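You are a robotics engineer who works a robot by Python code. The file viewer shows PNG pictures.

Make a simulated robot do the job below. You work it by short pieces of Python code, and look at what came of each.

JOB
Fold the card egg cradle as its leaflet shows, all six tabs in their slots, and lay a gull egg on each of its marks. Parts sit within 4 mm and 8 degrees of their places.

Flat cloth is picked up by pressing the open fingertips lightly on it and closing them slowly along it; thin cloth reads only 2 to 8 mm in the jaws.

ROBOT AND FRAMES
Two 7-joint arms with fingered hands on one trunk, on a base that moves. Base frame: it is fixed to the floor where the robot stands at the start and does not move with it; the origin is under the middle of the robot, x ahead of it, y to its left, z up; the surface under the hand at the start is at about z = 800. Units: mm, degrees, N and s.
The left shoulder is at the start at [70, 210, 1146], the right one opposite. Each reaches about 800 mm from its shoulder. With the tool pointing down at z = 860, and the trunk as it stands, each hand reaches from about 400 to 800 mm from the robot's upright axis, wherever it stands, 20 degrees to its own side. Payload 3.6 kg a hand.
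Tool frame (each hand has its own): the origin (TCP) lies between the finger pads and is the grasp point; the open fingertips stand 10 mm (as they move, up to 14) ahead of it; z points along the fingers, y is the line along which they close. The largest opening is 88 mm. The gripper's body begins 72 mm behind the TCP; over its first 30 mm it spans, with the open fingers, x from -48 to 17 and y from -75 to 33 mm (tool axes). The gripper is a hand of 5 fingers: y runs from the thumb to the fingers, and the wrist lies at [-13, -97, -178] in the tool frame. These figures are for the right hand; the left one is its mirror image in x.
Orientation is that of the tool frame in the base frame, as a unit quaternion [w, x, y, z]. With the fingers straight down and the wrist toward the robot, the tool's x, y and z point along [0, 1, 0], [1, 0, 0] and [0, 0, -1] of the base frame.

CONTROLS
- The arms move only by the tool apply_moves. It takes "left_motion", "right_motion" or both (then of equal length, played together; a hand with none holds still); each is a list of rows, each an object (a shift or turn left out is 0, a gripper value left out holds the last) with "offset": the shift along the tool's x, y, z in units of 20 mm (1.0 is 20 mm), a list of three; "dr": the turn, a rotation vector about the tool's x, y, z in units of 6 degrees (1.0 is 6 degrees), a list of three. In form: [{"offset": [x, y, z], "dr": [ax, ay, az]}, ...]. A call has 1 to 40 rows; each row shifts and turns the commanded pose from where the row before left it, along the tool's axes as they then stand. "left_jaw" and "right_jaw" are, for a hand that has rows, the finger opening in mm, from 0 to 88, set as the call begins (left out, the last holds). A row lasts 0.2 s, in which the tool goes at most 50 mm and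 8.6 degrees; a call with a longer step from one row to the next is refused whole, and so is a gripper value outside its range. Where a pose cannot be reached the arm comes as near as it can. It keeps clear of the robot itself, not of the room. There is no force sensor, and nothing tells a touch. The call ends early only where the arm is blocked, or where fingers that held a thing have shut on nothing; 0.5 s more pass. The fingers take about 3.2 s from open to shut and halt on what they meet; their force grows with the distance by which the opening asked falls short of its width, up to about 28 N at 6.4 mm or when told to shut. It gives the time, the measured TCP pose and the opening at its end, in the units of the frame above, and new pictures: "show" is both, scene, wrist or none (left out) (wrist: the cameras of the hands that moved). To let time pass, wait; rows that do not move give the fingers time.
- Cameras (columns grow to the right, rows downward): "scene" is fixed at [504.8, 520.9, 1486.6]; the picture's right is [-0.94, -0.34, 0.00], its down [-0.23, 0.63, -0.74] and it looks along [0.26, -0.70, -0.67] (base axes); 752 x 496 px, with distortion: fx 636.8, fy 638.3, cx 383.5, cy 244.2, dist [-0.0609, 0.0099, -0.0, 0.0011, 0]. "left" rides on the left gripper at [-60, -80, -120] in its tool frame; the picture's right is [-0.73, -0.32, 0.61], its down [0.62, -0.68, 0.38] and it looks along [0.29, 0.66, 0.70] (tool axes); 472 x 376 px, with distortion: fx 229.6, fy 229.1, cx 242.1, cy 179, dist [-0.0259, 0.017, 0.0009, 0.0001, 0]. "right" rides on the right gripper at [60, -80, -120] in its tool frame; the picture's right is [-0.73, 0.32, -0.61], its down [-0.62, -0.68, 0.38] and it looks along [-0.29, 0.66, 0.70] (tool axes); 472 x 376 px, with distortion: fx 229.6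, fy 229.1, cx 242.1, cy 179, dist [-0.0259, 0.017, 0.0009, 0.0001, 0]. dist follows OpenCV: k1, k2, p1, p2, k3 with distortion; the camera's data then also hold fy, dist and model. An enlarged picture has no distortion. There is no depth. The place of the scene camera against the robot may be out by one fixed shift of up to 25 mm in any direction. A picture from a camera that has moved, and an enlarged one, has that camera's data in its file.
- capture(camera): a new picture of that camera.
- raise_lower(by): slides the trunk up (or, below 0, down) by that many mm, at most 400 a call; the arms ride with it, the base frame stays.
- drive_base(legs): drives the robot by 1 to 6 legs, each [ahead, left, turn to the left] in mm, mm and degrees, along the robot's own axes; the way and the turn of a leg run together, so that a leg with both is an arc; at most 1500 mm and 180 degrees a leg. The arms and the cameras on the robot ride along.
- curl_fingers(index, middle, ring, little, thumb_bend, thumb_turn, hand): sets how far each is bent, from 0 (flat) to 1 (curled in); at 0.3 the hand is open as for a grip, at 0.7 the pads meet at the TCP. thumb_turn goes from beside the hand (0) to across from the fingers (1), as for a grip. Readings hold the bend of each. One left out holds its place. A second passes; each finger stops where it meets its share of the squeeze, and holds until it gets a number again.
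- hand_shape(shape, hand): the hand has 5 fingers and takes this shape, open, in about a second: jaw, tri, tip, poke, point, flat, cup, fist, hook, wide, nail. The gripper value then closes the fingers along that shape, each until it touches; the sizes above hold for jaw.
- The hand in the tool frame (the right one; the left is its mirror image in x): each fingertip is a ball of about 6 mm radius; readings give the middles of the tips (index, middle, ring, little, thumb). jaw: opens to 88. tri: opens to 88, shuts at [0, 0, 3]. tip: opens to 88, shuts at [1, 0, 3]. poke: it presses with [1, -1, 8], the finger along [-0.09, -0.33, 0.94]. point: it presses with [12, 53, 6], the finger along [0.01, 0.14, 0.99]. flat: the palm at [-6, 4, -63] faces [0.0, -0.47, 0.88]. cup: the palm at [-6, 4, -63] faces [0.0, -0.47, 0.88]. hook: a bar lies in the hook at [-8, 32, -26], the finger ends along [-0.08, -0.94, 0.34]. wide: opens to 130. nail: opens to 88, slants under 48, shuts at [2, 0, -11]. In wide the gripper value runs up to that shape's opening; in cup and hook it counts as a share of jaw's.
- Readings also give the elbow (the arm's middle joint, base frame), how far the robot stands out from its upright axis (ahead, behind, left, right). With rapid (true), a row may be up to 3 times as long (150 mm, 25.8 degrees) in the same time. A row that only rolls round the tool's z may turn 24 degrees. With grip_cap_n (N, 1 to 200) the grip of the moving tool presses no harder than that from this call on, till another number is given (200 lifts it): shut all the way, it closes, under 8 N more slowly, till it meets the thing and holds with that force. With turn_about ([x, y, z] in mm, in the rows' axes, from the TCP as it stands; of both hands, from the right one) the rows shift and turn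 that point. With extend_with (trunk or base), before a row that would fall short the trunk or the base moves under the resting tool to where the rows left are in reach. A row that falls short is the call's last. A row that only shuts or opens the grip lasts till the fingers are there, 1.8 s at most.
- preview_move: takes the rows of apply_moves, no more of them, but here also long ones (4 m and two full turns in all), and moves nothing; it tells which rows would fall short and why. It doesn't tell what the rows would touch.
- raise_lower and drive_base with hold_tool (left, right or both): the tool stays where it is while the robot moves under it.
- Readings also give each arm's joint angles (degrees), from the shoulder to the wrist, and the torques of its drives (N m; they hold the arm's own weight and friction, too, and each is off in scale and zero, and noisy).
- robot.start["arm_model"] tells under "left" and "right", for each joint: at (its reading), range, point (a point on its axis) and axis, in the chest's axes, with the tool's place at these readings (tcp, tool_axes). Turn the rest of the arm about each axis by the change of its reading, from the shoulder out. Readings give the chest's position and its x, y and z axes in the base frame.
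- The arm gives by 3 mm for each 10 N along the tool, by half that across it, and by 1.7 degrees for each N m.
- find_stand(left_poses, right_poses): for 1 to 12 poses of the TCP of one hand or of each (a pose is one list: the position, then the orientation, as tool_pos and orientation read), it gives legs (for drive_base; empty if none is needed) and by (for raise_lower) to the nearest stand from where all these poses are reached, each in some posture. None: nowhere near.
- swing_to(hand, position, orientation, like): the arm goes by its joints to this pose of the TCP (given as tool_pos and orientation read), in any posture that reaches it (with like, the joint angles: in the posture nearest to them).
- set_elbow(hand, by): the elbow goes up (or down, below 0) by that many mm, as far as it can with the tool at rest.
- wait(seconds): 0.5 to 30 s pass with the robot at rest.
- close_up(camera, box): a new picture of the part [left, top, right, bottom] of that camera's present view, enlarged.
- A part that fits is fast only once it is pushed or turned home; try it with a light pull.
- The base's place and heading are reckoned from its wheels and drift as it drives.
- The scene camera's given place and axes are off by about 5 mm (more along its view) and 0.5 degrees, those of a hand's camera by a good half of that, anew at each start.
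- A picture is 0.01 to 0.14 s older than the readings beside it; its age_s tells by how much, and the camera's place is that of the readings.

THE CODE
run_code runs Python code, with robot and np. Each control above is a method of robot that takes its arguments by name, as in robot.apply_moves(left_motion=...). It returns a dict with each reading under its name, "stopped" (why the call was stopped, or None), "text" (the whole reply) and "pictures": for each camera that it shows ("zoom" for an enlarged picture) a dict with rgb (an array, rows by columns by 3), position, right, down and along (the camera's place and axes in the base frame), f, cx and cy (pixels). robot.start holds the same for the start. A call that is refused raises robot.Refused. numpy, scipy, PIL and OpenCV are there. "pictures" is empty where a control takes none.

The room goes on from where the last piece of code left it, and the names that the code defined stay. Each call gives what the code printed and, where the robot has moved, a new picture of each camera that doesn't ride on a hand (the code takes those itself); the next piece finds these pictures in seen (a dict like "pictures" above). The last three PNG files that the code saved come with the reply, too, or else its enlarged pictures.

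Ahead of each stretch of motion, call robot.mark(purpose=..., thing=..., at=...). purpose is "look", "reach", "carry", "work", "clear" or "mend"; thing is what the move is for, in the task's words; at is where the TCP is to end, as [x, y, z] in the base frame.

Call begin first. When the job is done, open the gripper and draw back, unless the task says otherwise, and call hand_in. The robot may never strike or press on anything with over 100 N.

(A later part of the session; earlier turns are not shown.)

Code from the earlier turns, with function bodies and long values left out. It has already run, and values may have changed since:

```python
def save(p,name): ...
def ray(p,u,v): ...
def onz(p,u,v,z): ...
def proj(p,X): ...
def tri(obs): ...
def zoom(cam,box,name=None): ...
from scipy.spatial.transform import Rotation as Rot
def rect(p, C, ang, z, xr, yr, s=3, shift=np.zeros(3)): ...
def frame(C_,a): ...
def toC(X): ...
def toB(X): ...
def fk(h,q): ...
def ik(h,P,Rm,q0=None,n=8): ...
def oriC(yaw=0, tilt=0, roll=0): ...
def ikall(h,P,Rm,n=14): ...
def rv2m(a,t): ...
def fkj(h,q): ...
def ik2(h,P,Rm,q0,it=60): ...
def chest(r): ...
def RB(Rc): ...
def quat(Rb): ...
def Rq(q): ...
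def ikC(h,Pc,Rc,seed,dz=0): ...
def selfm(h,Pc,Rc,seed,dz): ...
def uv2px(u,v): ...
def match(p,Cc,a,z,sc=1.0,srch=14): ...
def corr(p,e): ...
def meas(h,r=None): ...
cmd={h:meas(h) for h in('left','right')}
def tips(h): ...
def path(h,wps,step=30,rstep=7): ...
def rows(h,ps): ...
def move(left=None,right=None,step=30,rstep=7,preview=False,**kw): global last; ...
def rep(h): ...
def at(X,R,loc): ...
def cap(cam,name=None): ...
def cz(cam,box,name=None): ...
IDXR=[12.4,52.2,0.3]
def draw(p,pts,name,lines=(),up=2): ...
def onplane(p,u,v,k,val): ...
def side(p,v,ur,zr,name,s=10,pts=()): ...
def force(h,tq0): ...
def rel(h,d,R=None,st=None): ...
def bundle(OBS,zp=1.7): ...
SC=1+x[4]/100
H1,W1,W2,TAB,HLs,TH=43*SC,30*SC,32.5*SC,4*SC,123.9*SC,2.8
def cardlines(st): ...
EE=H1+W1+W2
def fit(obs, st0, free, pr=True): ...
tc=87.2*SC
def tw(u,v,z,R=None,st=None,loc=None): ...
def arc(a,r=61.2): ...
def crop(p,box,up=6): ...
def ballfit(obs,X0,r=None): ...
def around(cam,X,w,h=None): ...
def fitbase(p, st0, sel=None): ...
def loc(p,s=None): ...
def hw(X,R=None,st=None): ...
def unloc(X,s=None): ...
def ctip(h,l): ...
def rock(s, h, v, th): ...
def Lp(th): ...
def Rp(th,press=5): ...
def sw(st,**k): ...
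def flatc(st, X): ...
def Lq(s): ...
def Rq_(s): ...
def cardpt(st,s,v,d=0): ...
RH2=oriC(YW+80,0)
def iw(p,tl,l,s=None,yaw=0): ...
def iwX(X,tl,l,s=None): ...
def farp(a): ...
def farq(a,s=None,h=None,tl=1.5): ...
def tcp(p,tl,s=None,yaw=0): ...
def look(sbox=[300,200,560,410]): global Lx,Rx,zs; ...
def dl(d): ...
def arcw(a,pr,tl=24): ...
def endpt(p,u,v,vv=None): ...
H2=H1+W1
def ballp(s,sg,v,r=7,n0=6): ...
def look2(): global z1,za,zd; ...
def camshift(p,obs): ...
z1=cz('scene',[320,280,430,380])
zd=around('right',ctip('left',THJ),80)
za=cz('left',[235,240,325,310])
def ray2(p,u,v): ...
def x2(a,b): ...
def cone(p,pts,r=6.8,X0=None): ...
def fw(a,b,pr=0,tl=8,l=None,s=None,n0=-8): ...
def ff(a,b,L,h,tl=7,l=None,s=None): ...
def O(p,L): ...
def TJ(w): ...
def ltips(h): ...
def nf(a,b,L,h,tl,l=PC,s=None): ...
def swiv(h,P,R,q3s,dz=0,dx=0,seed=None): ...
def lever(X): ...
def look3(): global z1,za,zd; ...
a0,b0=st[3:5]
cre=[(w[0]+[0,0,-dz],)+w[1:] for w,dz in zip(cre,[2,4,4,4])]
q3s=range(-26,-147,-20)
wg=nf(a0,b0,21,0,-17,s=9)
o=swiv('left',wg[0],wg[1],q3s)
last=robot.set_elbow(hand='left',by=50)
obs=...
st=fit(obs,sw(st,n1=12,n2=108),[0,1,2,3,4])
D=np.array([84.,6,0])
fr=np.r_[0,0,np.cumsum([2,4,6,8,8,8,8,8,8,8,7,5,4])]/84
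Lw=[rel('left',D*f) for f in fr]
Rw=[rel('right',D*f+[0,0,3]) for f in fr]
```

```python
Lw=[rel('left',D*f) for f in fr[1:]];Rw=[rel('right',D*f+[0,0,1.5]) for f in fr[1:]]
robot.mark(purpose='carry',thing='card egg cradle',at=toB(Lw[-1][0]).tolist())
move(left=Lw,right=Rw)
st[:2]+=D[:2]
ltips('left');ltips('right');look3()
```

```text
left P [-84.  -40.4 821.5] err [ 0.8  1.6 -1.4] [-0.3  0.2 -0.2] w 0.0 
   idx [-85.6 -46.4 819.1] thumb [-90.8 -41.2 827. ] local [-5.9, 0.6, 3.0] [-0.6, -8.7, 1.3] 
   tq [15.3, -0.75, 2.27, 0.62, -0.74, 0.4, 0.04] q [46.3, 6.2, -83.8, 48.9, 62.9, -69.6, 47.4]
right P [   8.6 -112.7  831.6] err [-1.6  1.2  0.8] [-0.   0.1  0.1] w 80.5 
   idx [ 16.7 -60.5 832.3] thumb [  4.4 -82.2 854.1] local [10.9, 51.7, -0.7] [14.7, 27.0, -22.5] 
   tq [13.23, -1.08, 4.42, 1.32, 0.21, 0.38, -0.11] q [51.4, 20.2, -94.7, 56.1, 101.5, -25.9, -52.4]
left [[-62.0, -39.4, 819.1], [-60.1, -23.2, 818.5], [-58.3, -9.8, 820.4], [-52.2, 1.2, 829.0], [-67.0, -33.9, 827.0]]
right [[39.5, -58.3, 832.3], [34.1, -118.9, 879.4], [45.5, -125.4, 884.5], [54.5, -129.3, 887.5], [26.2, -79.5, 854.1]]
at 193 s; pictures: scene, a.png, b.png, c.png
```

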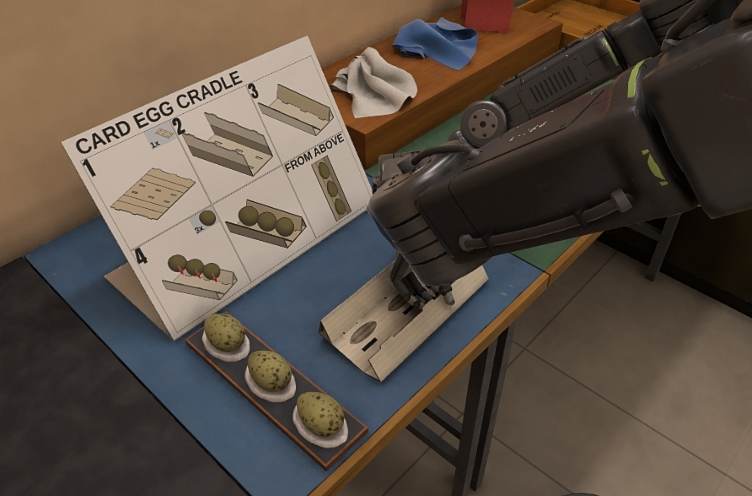

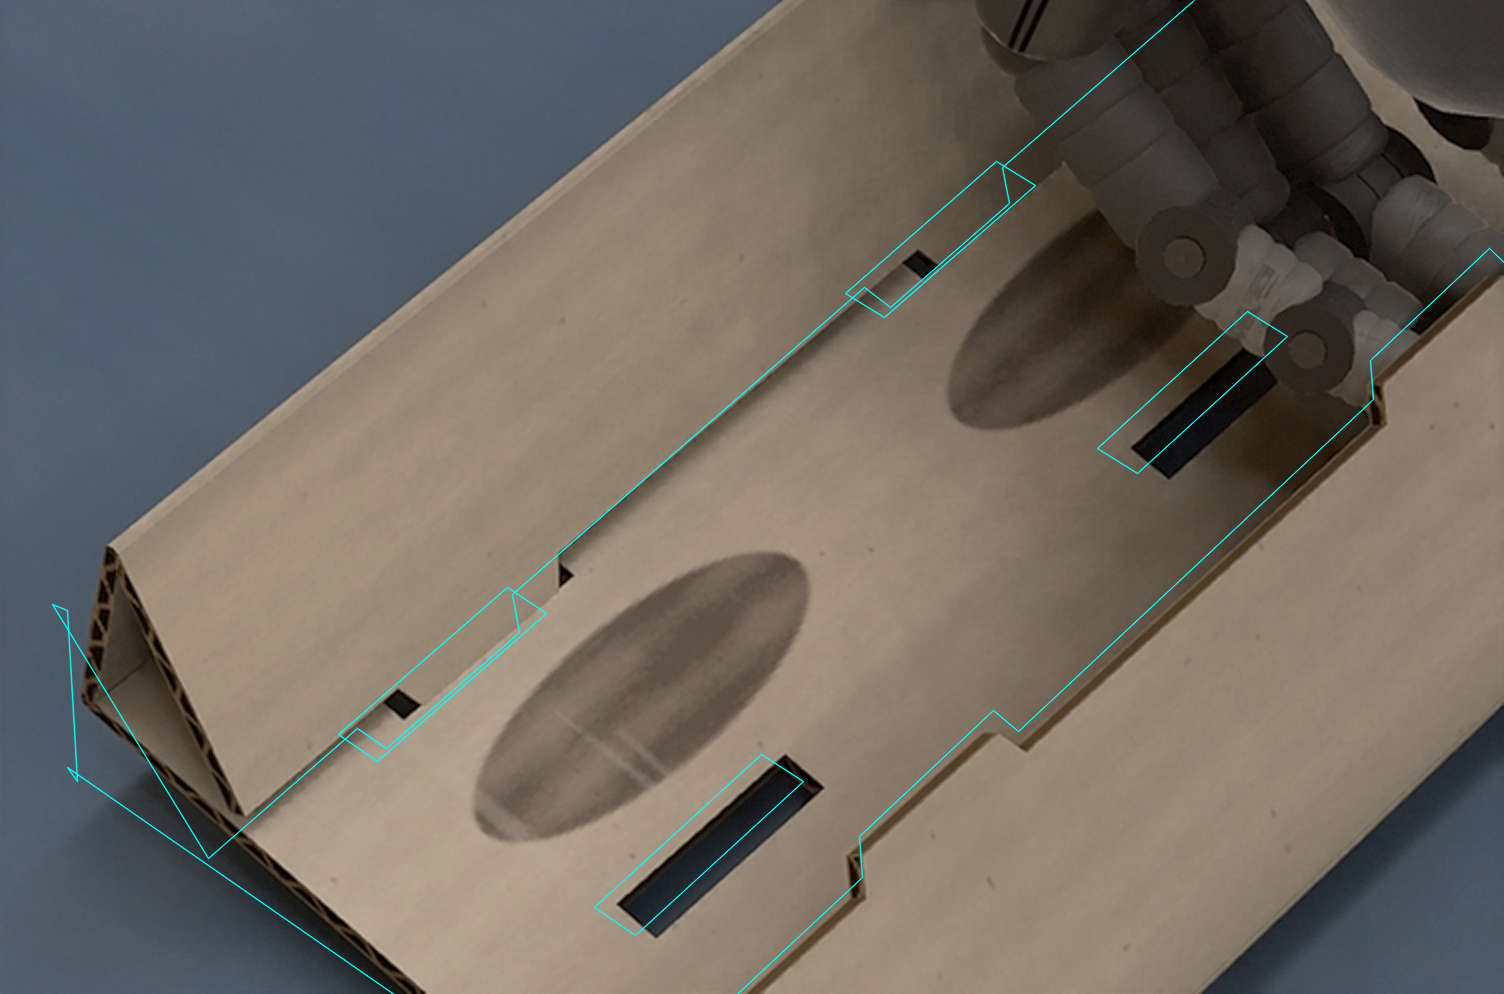

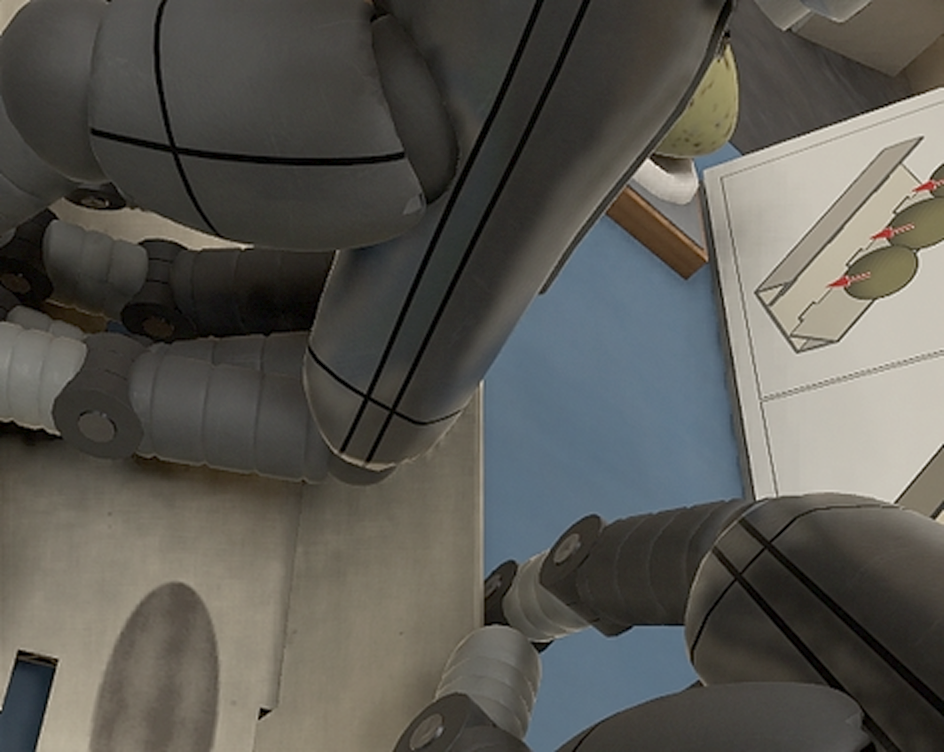

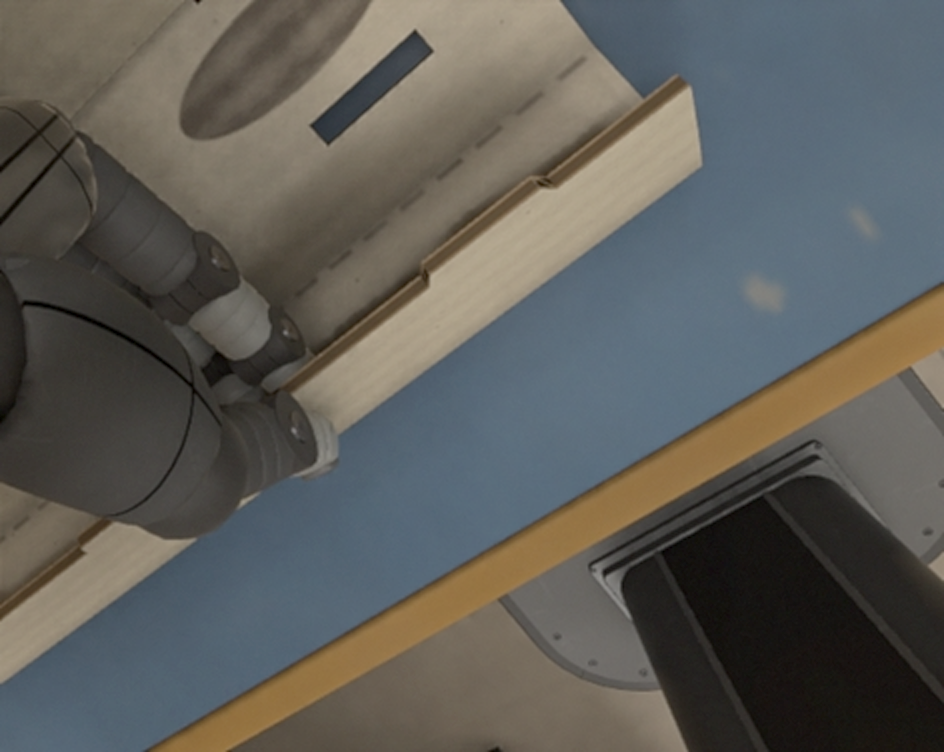

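```python
obs=O(z1,[(616,904,-16*SC,tc+14*SC),(656,939,-22*SC,tc+14*SC),(785,753,-16*SC,tc-14*SC),(825,788,-22*SC,tc-14*SC),(1130,447,-16*SC,14*SC),(1169,480,-22*SC,14*SC),(405,720,16*SC,tc+14*SC),(925,280,16*SC,14*SC),(987,731,-EE-TAB,tc-11.2,0),(1369,385,-EE-TAB,11.2,0),(247,814,EE,HLs,2.8),(119,549,H2+.01,HLs,2.8)])
obs+=O(za,[(676,73,-EE,-HLs,0),(703,163,-H2-.01,-HLs,2.8),(309,125,-16*SC,-tc+14*SC),(435,51,-22*SC,-tc-14*SC),(415,29,-16*SC,-tc-14*SC)])
st=fit(obs,sw(st,th=-6),[0,1,2,3,4,7])
ltips('right');print(unloc(cardpt(st,H2,0,2.8)))
```

```text
st [-30.8  -3.6   1.8  24.3 112.9  92.8 138.2 -11.3   0. ] cam [-0.  -0.   0.   2.1  0.3 -0.4] res [-0.1 -0.1 -0.  -0.1  0.2 -0.2  0.2 -0.3  0.   0.1  0.1 -0.  -0.3 -0.2
 -0.3 -0.2 -0.3 -0.  -0.1 -0.1 -0.1  0.1  0.6  1.   0.1  0.3 -0.2  0.4
 -0.1 -0.1  0.1 -0.1  0.2 -0.4]
right [[45.7, -58.3, 832.3], [41.2, -119.0, 879.4], [52.8, -125.3, 884.5], [61.9, -129.1, 887.5], [32.8, -79.7, 854.1]]
[ 34.8  -0.  846.8]
at 193 s; pictures: none, as the robot has not moved
```

```python
st[7]=0;YW=st[2]
X0=ctip('right',IDXR)
Lw=[nf(25,95,21,0,-44,s=4),nf(42,78,21,0,-37,s=4),nf(56,62,21,0,-28,s=4)]
Rw=[hw(X0+[3,0,0]),hw(X0+[6,0,1]),hw(X0+[7,0,6]),hw(X0+[6,0,13]),hw(loc([39.5,-54,846]),st=5)]
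FJ=[0,34,3.5]
Lw2=[nf(59,58,24,0,-24,s=2),nf(59,57,50,0,-14,s=10),iw([-35,-42,876],-2,FJ,12),iw([-58,-44,872],7,FJ,10)]
move(left=Lw+Lw2,right=Rw,rstep=5,preview=True)
robot.mark(purpose='work',thing='near flap of the egg cradle',at=toB(Lw[-1][0]).tolist())
move(left=Lw,right=Rw,rstep=5)
robot.mark(purpose='reach',thing='outer face of the near flap',at=toB(Lw2[-1][0]).tolist())
move(left=Lw2,rstep=5,left_jaw=56,grip_cap_n=200)
ltips('left');ltips('right');look3()
```

```text
every row is in reach
left fingertips at the last pose, as now bent (base frame): [[610.0, -110.0, 867.0], [616.0, -98.0, 868.0], [621.0, -83.0, 869.0], [622.0, -72.0, 880.0], [603.0, -102.0, 866.0]]
right fingertips at the last pose, as now bent (base frame): [[730.0, -161.0, 846.0], [703.0, -216.0, 894.0], [711.0, -227.0, 899.0], [718.0, -234.0, 902.0], [709.0, -177.0, 869.0]]
left P [-76.7 -36.5 844.5] err [ 1.2  0.6 -2.3] [-0.2 -0.1 -0.1] w 0.0 
   idx [-76.2 -41.  839. ] thumb [-83.4 -38.6 845.1] local [-4.5, 3.0, 4.7] [-1.9, -6.2, 2.6] 
   tq [13.94, 0.03, 3.44, 2.55, -0.32, 0.05, 0.05] q [47.0, 18.0, -89.7, 77.2, 42.0, -66.2, 71.4]
right P [   1.6 -107.2  846.5] err [-1.9  2.3  0.2] [-0.   0.1  0.1] w 80.5 
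   idx [  9.7 -55.  847.2] thumb [ -2.6 -76.7 869. ] local [10.9, 51.7, -0.7] [14.7, 27.0, -22.5] 
   tq [13.21, -0.5, 4.73, 1.31, 0.27, 0.35, -0.11] q [55.5, 22.6, -100.8, 63.4, 98.0, -22.9, -42.7]
left P [-119.9  -49.9  868.6] err [ 1.6  0.5 -2.7] [-0.1  0.1 -0.3] w 54.9 
   idx [-86.1 -54.1 869.5] thumb [-154.1  -50.3  862.6] local [-5.1, 33.6, 3.1] [0.5, -34.6, 1.9] 
   tq [10.03, -0.75, 2.8, 3.07, -0.91, -0.17, 0.04] q [39.0, 21.9, -101.4, 99.9, -9.1, -80.6, 103.6]
left [[-56.8, -48.8, 869.5], [-56.0, -35.5, 868.9], [-56.1, -20.2, 873.0], [-55.6, -7.5, 882.6], [-124.7, -42.9, 862.6]]
right [[38.6, -52.5, 847.1], [34.1, -113.2, 894.2], [45.7, -119.5, 899.3], [54.8, -123.2, 902.3], [25.7, -73.9, 868.9]]
at 198 s; pictures: scene, a.png, b.png, c.png
```

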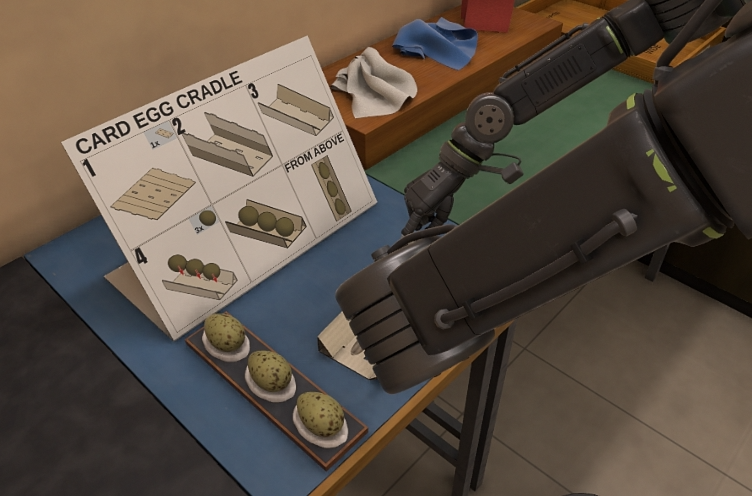

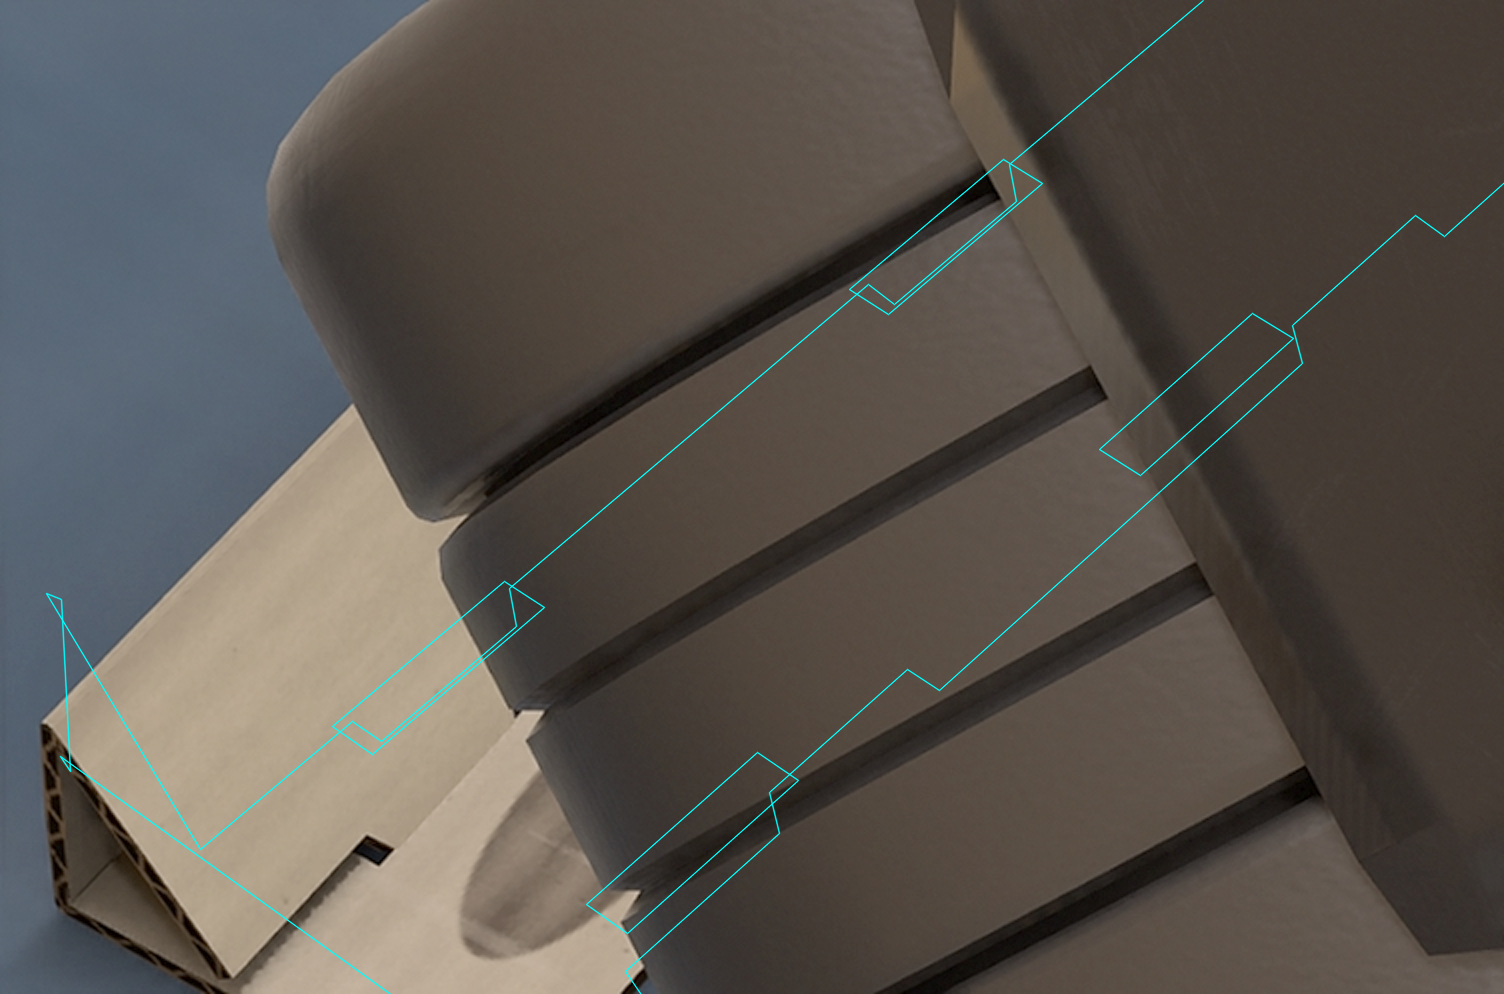

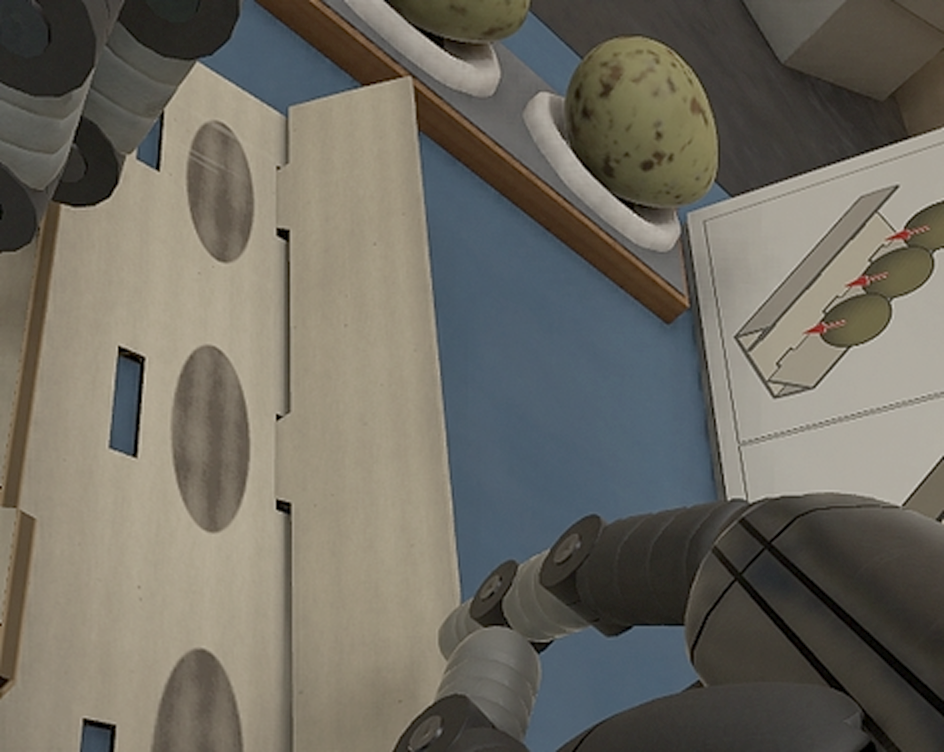

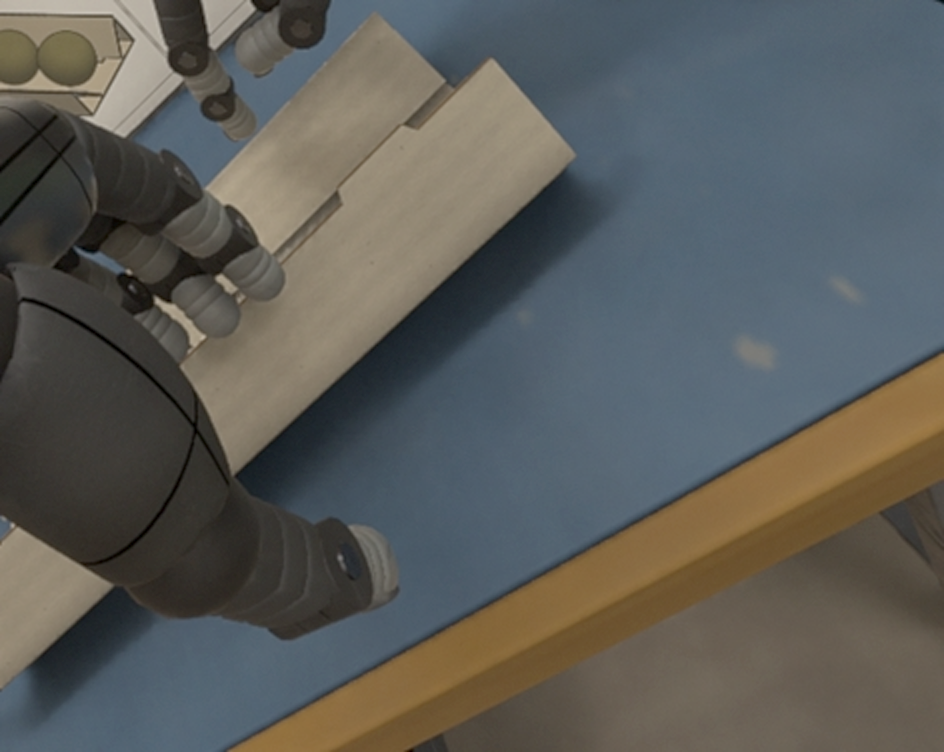

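```python
by=last['chest position'][2]-300-last['left_elbow'][2];print(by)
last=robot.set_elbow(hand='left',by=float(by));rep('left');print(last['left_elbow'],last['stopped'])
def look3():
    global z1,zd,za
    z1=around('scene',loc([-5,72,815]),130);draw(z1,[],'a.png',cardlines(st),up=2)
    zd=cz('right',[110,20,310,190]);draw(zd,[],'b.png')
    za=cz('left',[170,100,440,330]);draw(za,[],'c.png')
look3()
```

```text
-68.20000000000005
left P [-120.   -50.3  868.5] err [ 1.5  0.2 -2.8] [-0.1  0.3 -0.2] w 54.9 
   idx [-86.1 -54.4 869.4] thumb [-154.1  -50.8  862.6] local [-5.1, 33.6, 3.1] [0.5, -34.6, 1.9] 
   tq [5.96, -1.27, 1.46, 4.69, -0.77, 0.25, 0.03] q [5.7, 16.7, -60.7, 100.0, -27.8, -69.8, 70.7]
[468.4, 238.5, 1072.8] None
at 200 s; pictures: scene, a.png, b.png, c.png
```

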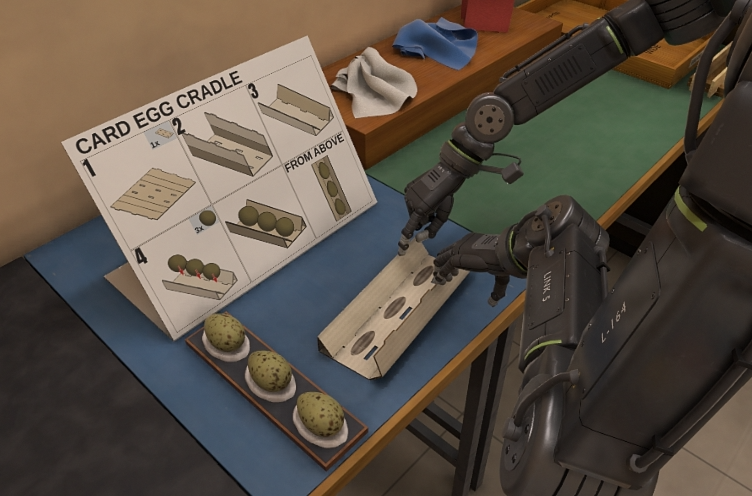

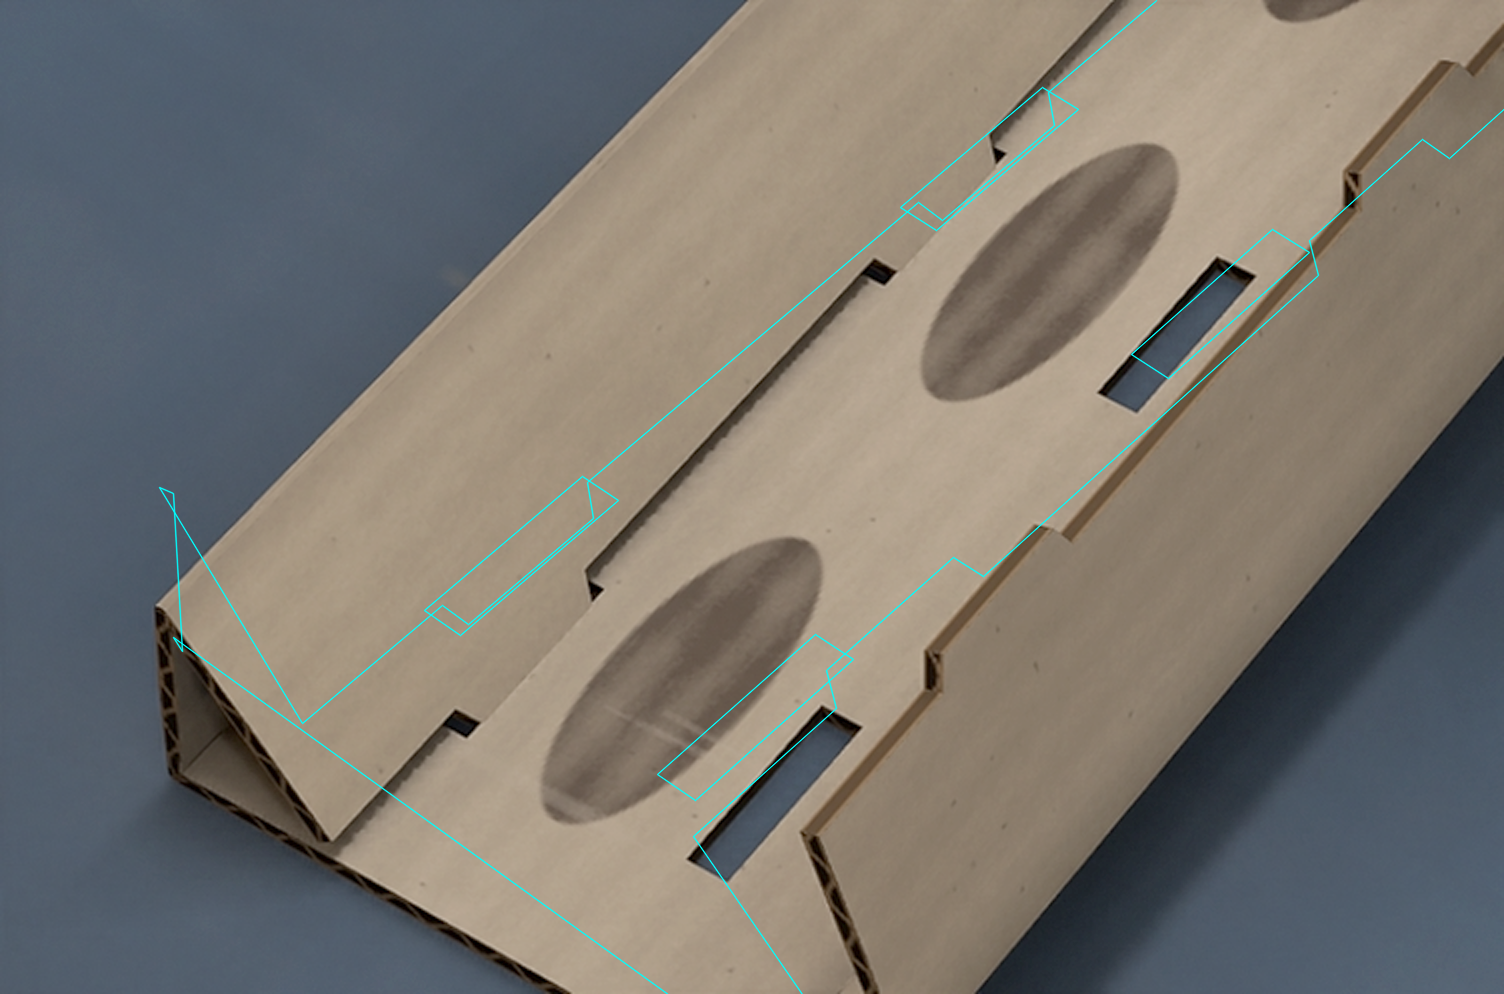

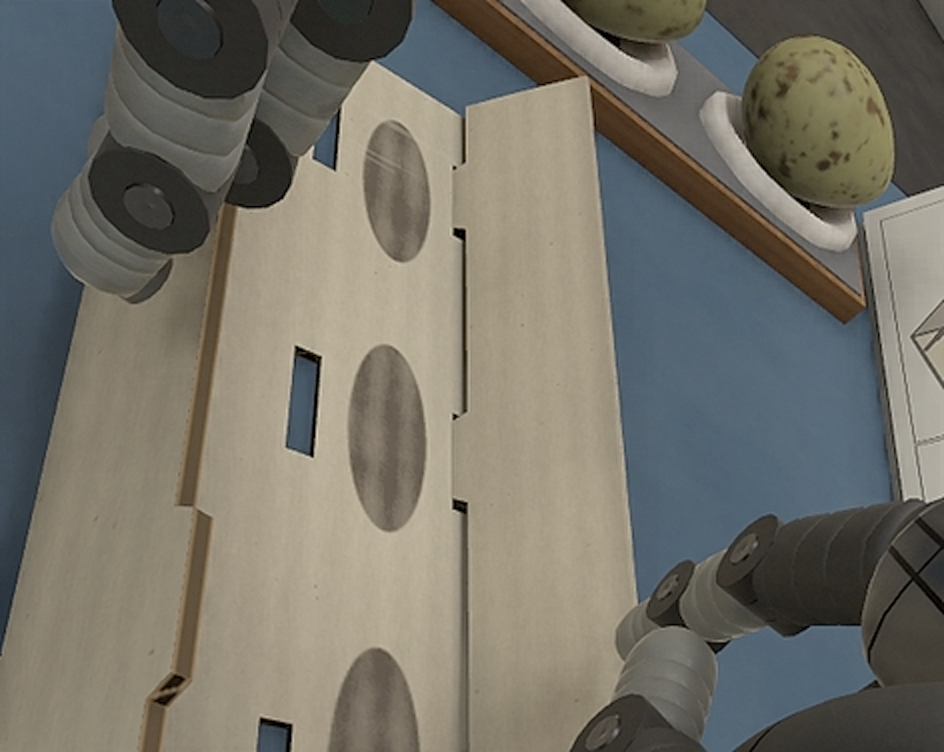

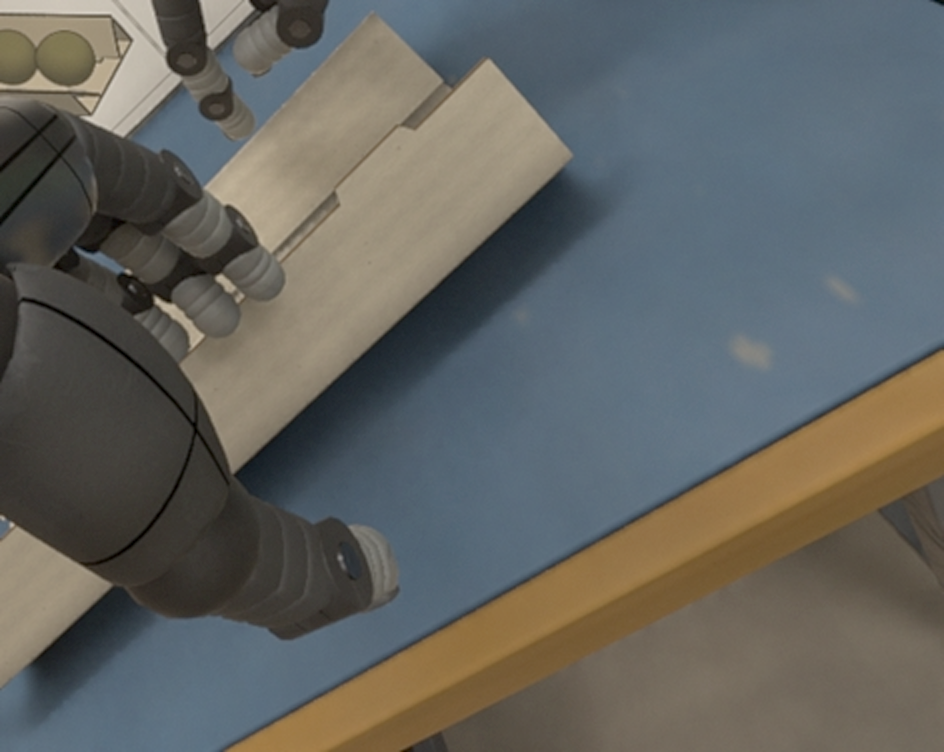

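```python
obs=O(z1,[(686,859,-16*SC,tc+14*SC),(727,882,-22*SC,tc+14*SC),(823,705,-16*SC,tc-14*SC),(863,727,-22*SC,tc-14*SC),(1097,392,-16*SC,14*SC),(1137,413,-22*SC,14*SC),(1218,256,-16*SC,-14*SC),(1257,275,-22*SC,-14*SC),(469,738,16*SC,tc+14*SC),(886,286,16*SC,14*SC),(1032,523,-EE-TAB,tc-11.2,0),(1342,172,-EE-TAB,11.2,0),(799,832,-EE,HLs,0),(334,840,EE,HLs,2.8)])
obs+=O(za,[(489,59,-EE,-HLs,2.8),(573,156,-H2-.01,-HLs,2.8),(372,11,H2+.01,-HLs,2.8),(336,191,-EE-TAB,-tc+11.2,2.8)])
st=fit(obs,sw(st,n1=60,n2=55,yaw=9),[0,1,2,3,4]);YW=st[2]
ltips('left');ltips('right')
```

```text
st [-30.4   6.2   8.5  47.2  63.9  92.8 138.2   0.    0. ] cam [ 0.  -0.   0.  -0.3  1.3  1.8] res [ 0.   0.   0.1  0.1  0.1 -0.2  0.3 -0.2 -0.1  0.1  0.   0.   0.  -0.3
  0.2 -0.1 -0.4 -0.1 -0.4 -0.2  0.1  0.4 -0.1  0.2  0.1  0.4  0.   0.1
 -0.2  0.  -0.  -0.3  0.8  0.4 -0.5 -0.1]
left [[-64.0, -51.8, 869.4], [-61.7, -38.7, 868.7], [-60.0, -23.4, 872.8], [-58.0, -10.9, 882.4], [-130.8, -38.1, 862.6]]
right [[30.4, -66.4, 847.1], [19.0, -126.1, 894.2], [29.7, -133.7, 899.3], [38.3, -138.5, 902.3], [15.1, -86.1, 868.9]]
at 200 s; pictures: none, as the robot has not moved
```

```python
cmd['left']=(cmd['left'][0]+[1,0,-2.2],cmd['left'][1]);VN=-48
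RH2=Rot.from_euler('z',7,degrees=True).as_matrix()@RH2
Rw=[hw(loc([39,-62,843]),st=6),hw(loc([39,-62,836]),st=4),hw(loc([40,-64,826]),st=4)]
Lw=[iw([-64,VN,862],8,FJ,3),nf(47,64,31,12,8,FJ,3),nf(62,70,29.5,8,9,FJ,5),nf(78,77,28,8,9,FJ,5),nf(91,85,26,7.5,9,FJ,4),nf(95,96,24,7,9,FJ,3)]
print([unloc(w[0]+w[1]@FJ) for w in Lw])
move(left=Lw,right=Rw,preview=True)
robot.mark(purpose='work',thing='near flap of the egg cradle',at=toB(Lw[-1][0]).tolist())
move(left=Lw+[Lw[-1]],right=Rw)
ltips('left');ltips('right');print('F right',force('right',np.array([13.2,-0.5,4.7,1.3,0.27,0.35,-0.11])));print('F left',force('left',np.array([8.2,-1.0,2.0,4.3,-0.85,0.25,0.03])))
look3()
```

```text
[array([-64., -48., 862.]), array([-63.3, -48. , 855.9]), array([-43. , -48. , 854.5]), array([-26.8, -48. , 849.2]), array([-16.6, -48. , 840.1]), array([-15., -48., 833.])]
every row is in reach
left fingertips at the last pose, as now bent (base frame): [[689.0, -136.0, 834.0], [692.0, -122.0, 834.0], [695.0, -109.0, 836.0], [699.0, -96.0, 847.0], [624.0, -114.0, 824.0]]
right fingertips at the last pose, as now bent (base frame): [[739.0, -160.0, 827.0], [720.0, -218.0, 875.0], [729.0, -227.0, 880.0], [737.0, -233.0, 883.0], [721.0, -178.0, 850.0]]
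left P [-72.3 -49.  833.2] err [-0.4 -0.4  2.1] [-0.  -0.5  0. ] w 55.4 
   idx [-38.3 -49.  835.7] thumb [-105.8  -53.5  825.6] local [-5.1, 33.6, 3.1] [0.5, -34.6, 1.9] 
   tq [6.81, -2.02, 0.73, 3.39, -0.07, 0.28, 0.03] q [8.3, 8.8, -55.7, 82.8, -33.8, -63.2, 77.1]
right P [ 16.  -99.3 833.5] err [-2.2  5.5  7.2] [ 1.7 -0.1  0.3] w 0.0 
   idx [ 15.8 -44.5 834.6] thumb [  8.  -70.4 856.9] local [13.0, 53.3, 0.6] [14.7, 27.0, -22.5] 
   tq [7.78, 1.14, 0.24, -1.16, -1.04, 0.16, -0.28] q [49.6, 15.2, -88.0, 46.4, 109.9, -34.3, -71.1]
left [[-15.9, -53.5, 835.7], [-14.3, -37.9, 836.3], [-15.5, -24.9, 839.2], [-15.5, -12.1, 848.8], [-83.4, -47.9, 825.6]]
right [[38.2, -56.9, 834.6], [35.3, -121.3, 881.1], [46.9, -127.7, 886.0], [56.0, -131.4, 889.1], [26.7, -81.4, 856.9]]
F right [  1.1  -0.1 -16.9]
F left [-2.2 -1.7 -3. ]
at 205 s; pictures: scene, a.png, b.png, c.png
```

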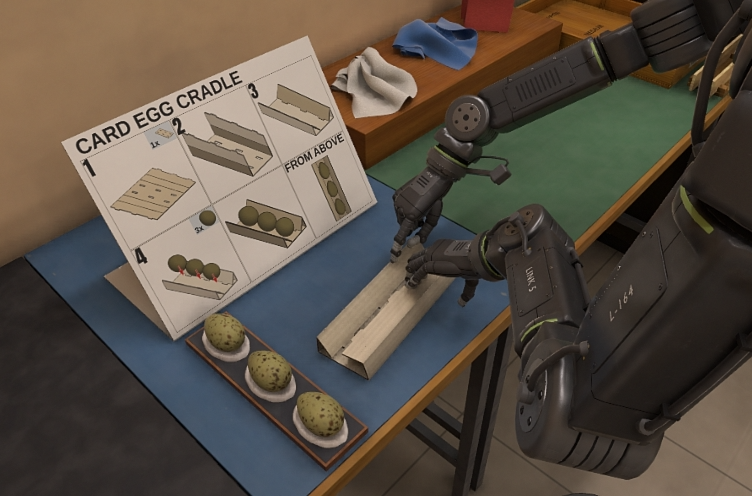

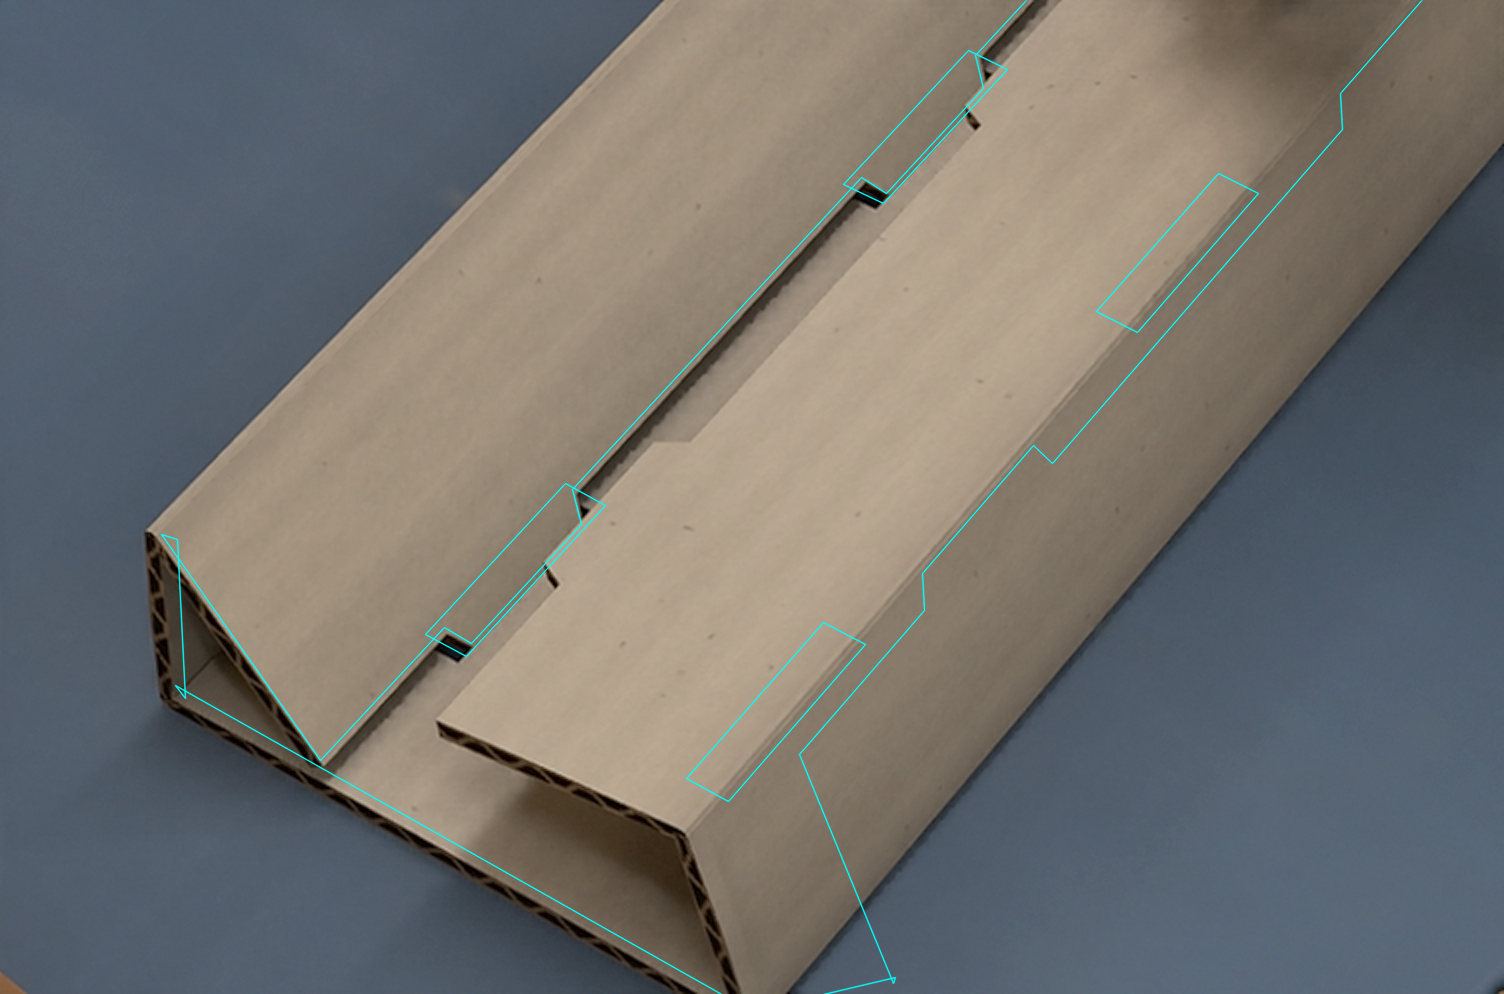

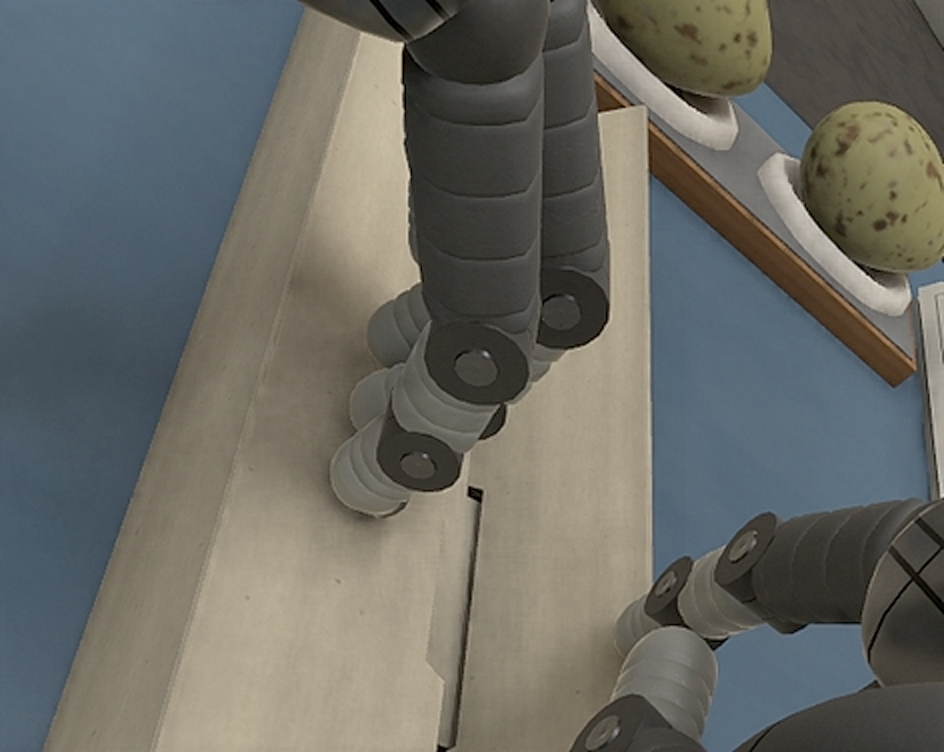

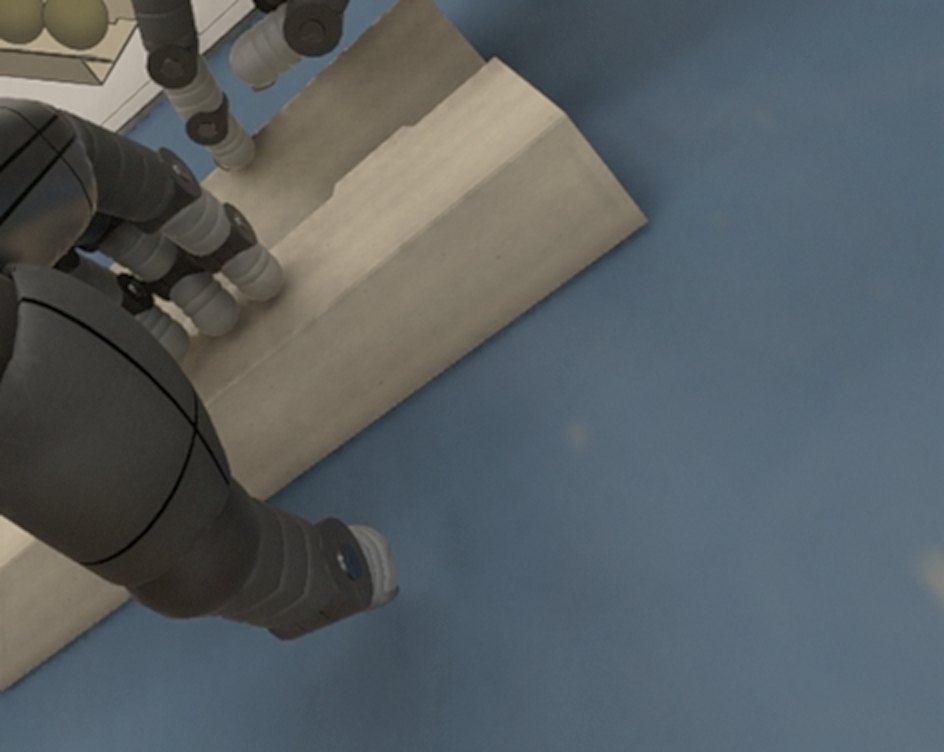

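```python
obs=O(z1,[(436,718,-EE,HLs,2.8),(560,586,-EE,tc+13,2.8),(546,562,-EE-TAB,tc+11.2,2.8),(654,442,-EE-TAB,tc-11.2,2.8),(967,105,-EE-TAB,11.2,2.8),(680,826,-H2-.01,HLs,2.8),(326,764,EE,HLs,2.8),(461,662,16*SC,tc+14*SC),(877,210,16*SC,14*SC)])
st=fit(obs,sw(st,n1=100,n2=90),[0,1,2,3,4])
L0=lever(ctip('left',FJ));print([lever(x) for x in tips('left')[:3]],L0)
Lw=[iw([-20.5,VN,831.5],8,FJ,2),iw([-25,VN,827.5],7,FJ,2)]
if L0[0]>17:
    robot.mark(purpose='work',thing='near flap of the egg cradle',at=toB(Lw[-1][0]).tolist())
    move(left=Lw+[Lw[-1]])
ltips('left');print('F left',force('left',np.array([8.2,-1.0,2.0,4.3,-0.85,0.25,0.03])))
look3()
```

```text
st [-30.6   7.4   8.4 107.3  81.1  92.8 138.2   0.    0. ] cam [-0.  0.  0.] res [ 0.2  0.2  0.3 -0.3 -0.2 -0.   0.2 -0.1 -0.1  0.1 -0.4  0.1  0.1  0.1
 -0.2 -0.   0.  -0.1]
[array([16.5,  8.8]), array([17.9,  9.7]), array([16.4, 12.3])] [17.8  6.2]
left P [-79.8 -49.1 830.3] err [ 2.3 -0.3  3.5] [-0.1 -1.   0. ] w 57.4 
   idx [-45.2 -48.4 830.5] thumb [-113.5  -53.6  823.6] local [-4.4, 34.0, 4.6] [0.5, -34.6, 1.9] 
   tq [1.85, -0.87, 0.02, 2.1, 1.11, -0.26, -0.03] q [7.6, 9.1, -55.5, 83.7, -32.3, -63.6, 76.1]
left [[-22.6, -53.0, 830.5], [-21.3, -40.4, 832.0], [-22.7, -25.1, 835.3], [-22.5, -12.3, 844.9], [-90.9, -48.2, 823.6]]
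F left [-7.6 -1.2 -6.5]
at 207 s; pictures: scene, a.png, b.png, c.png
```

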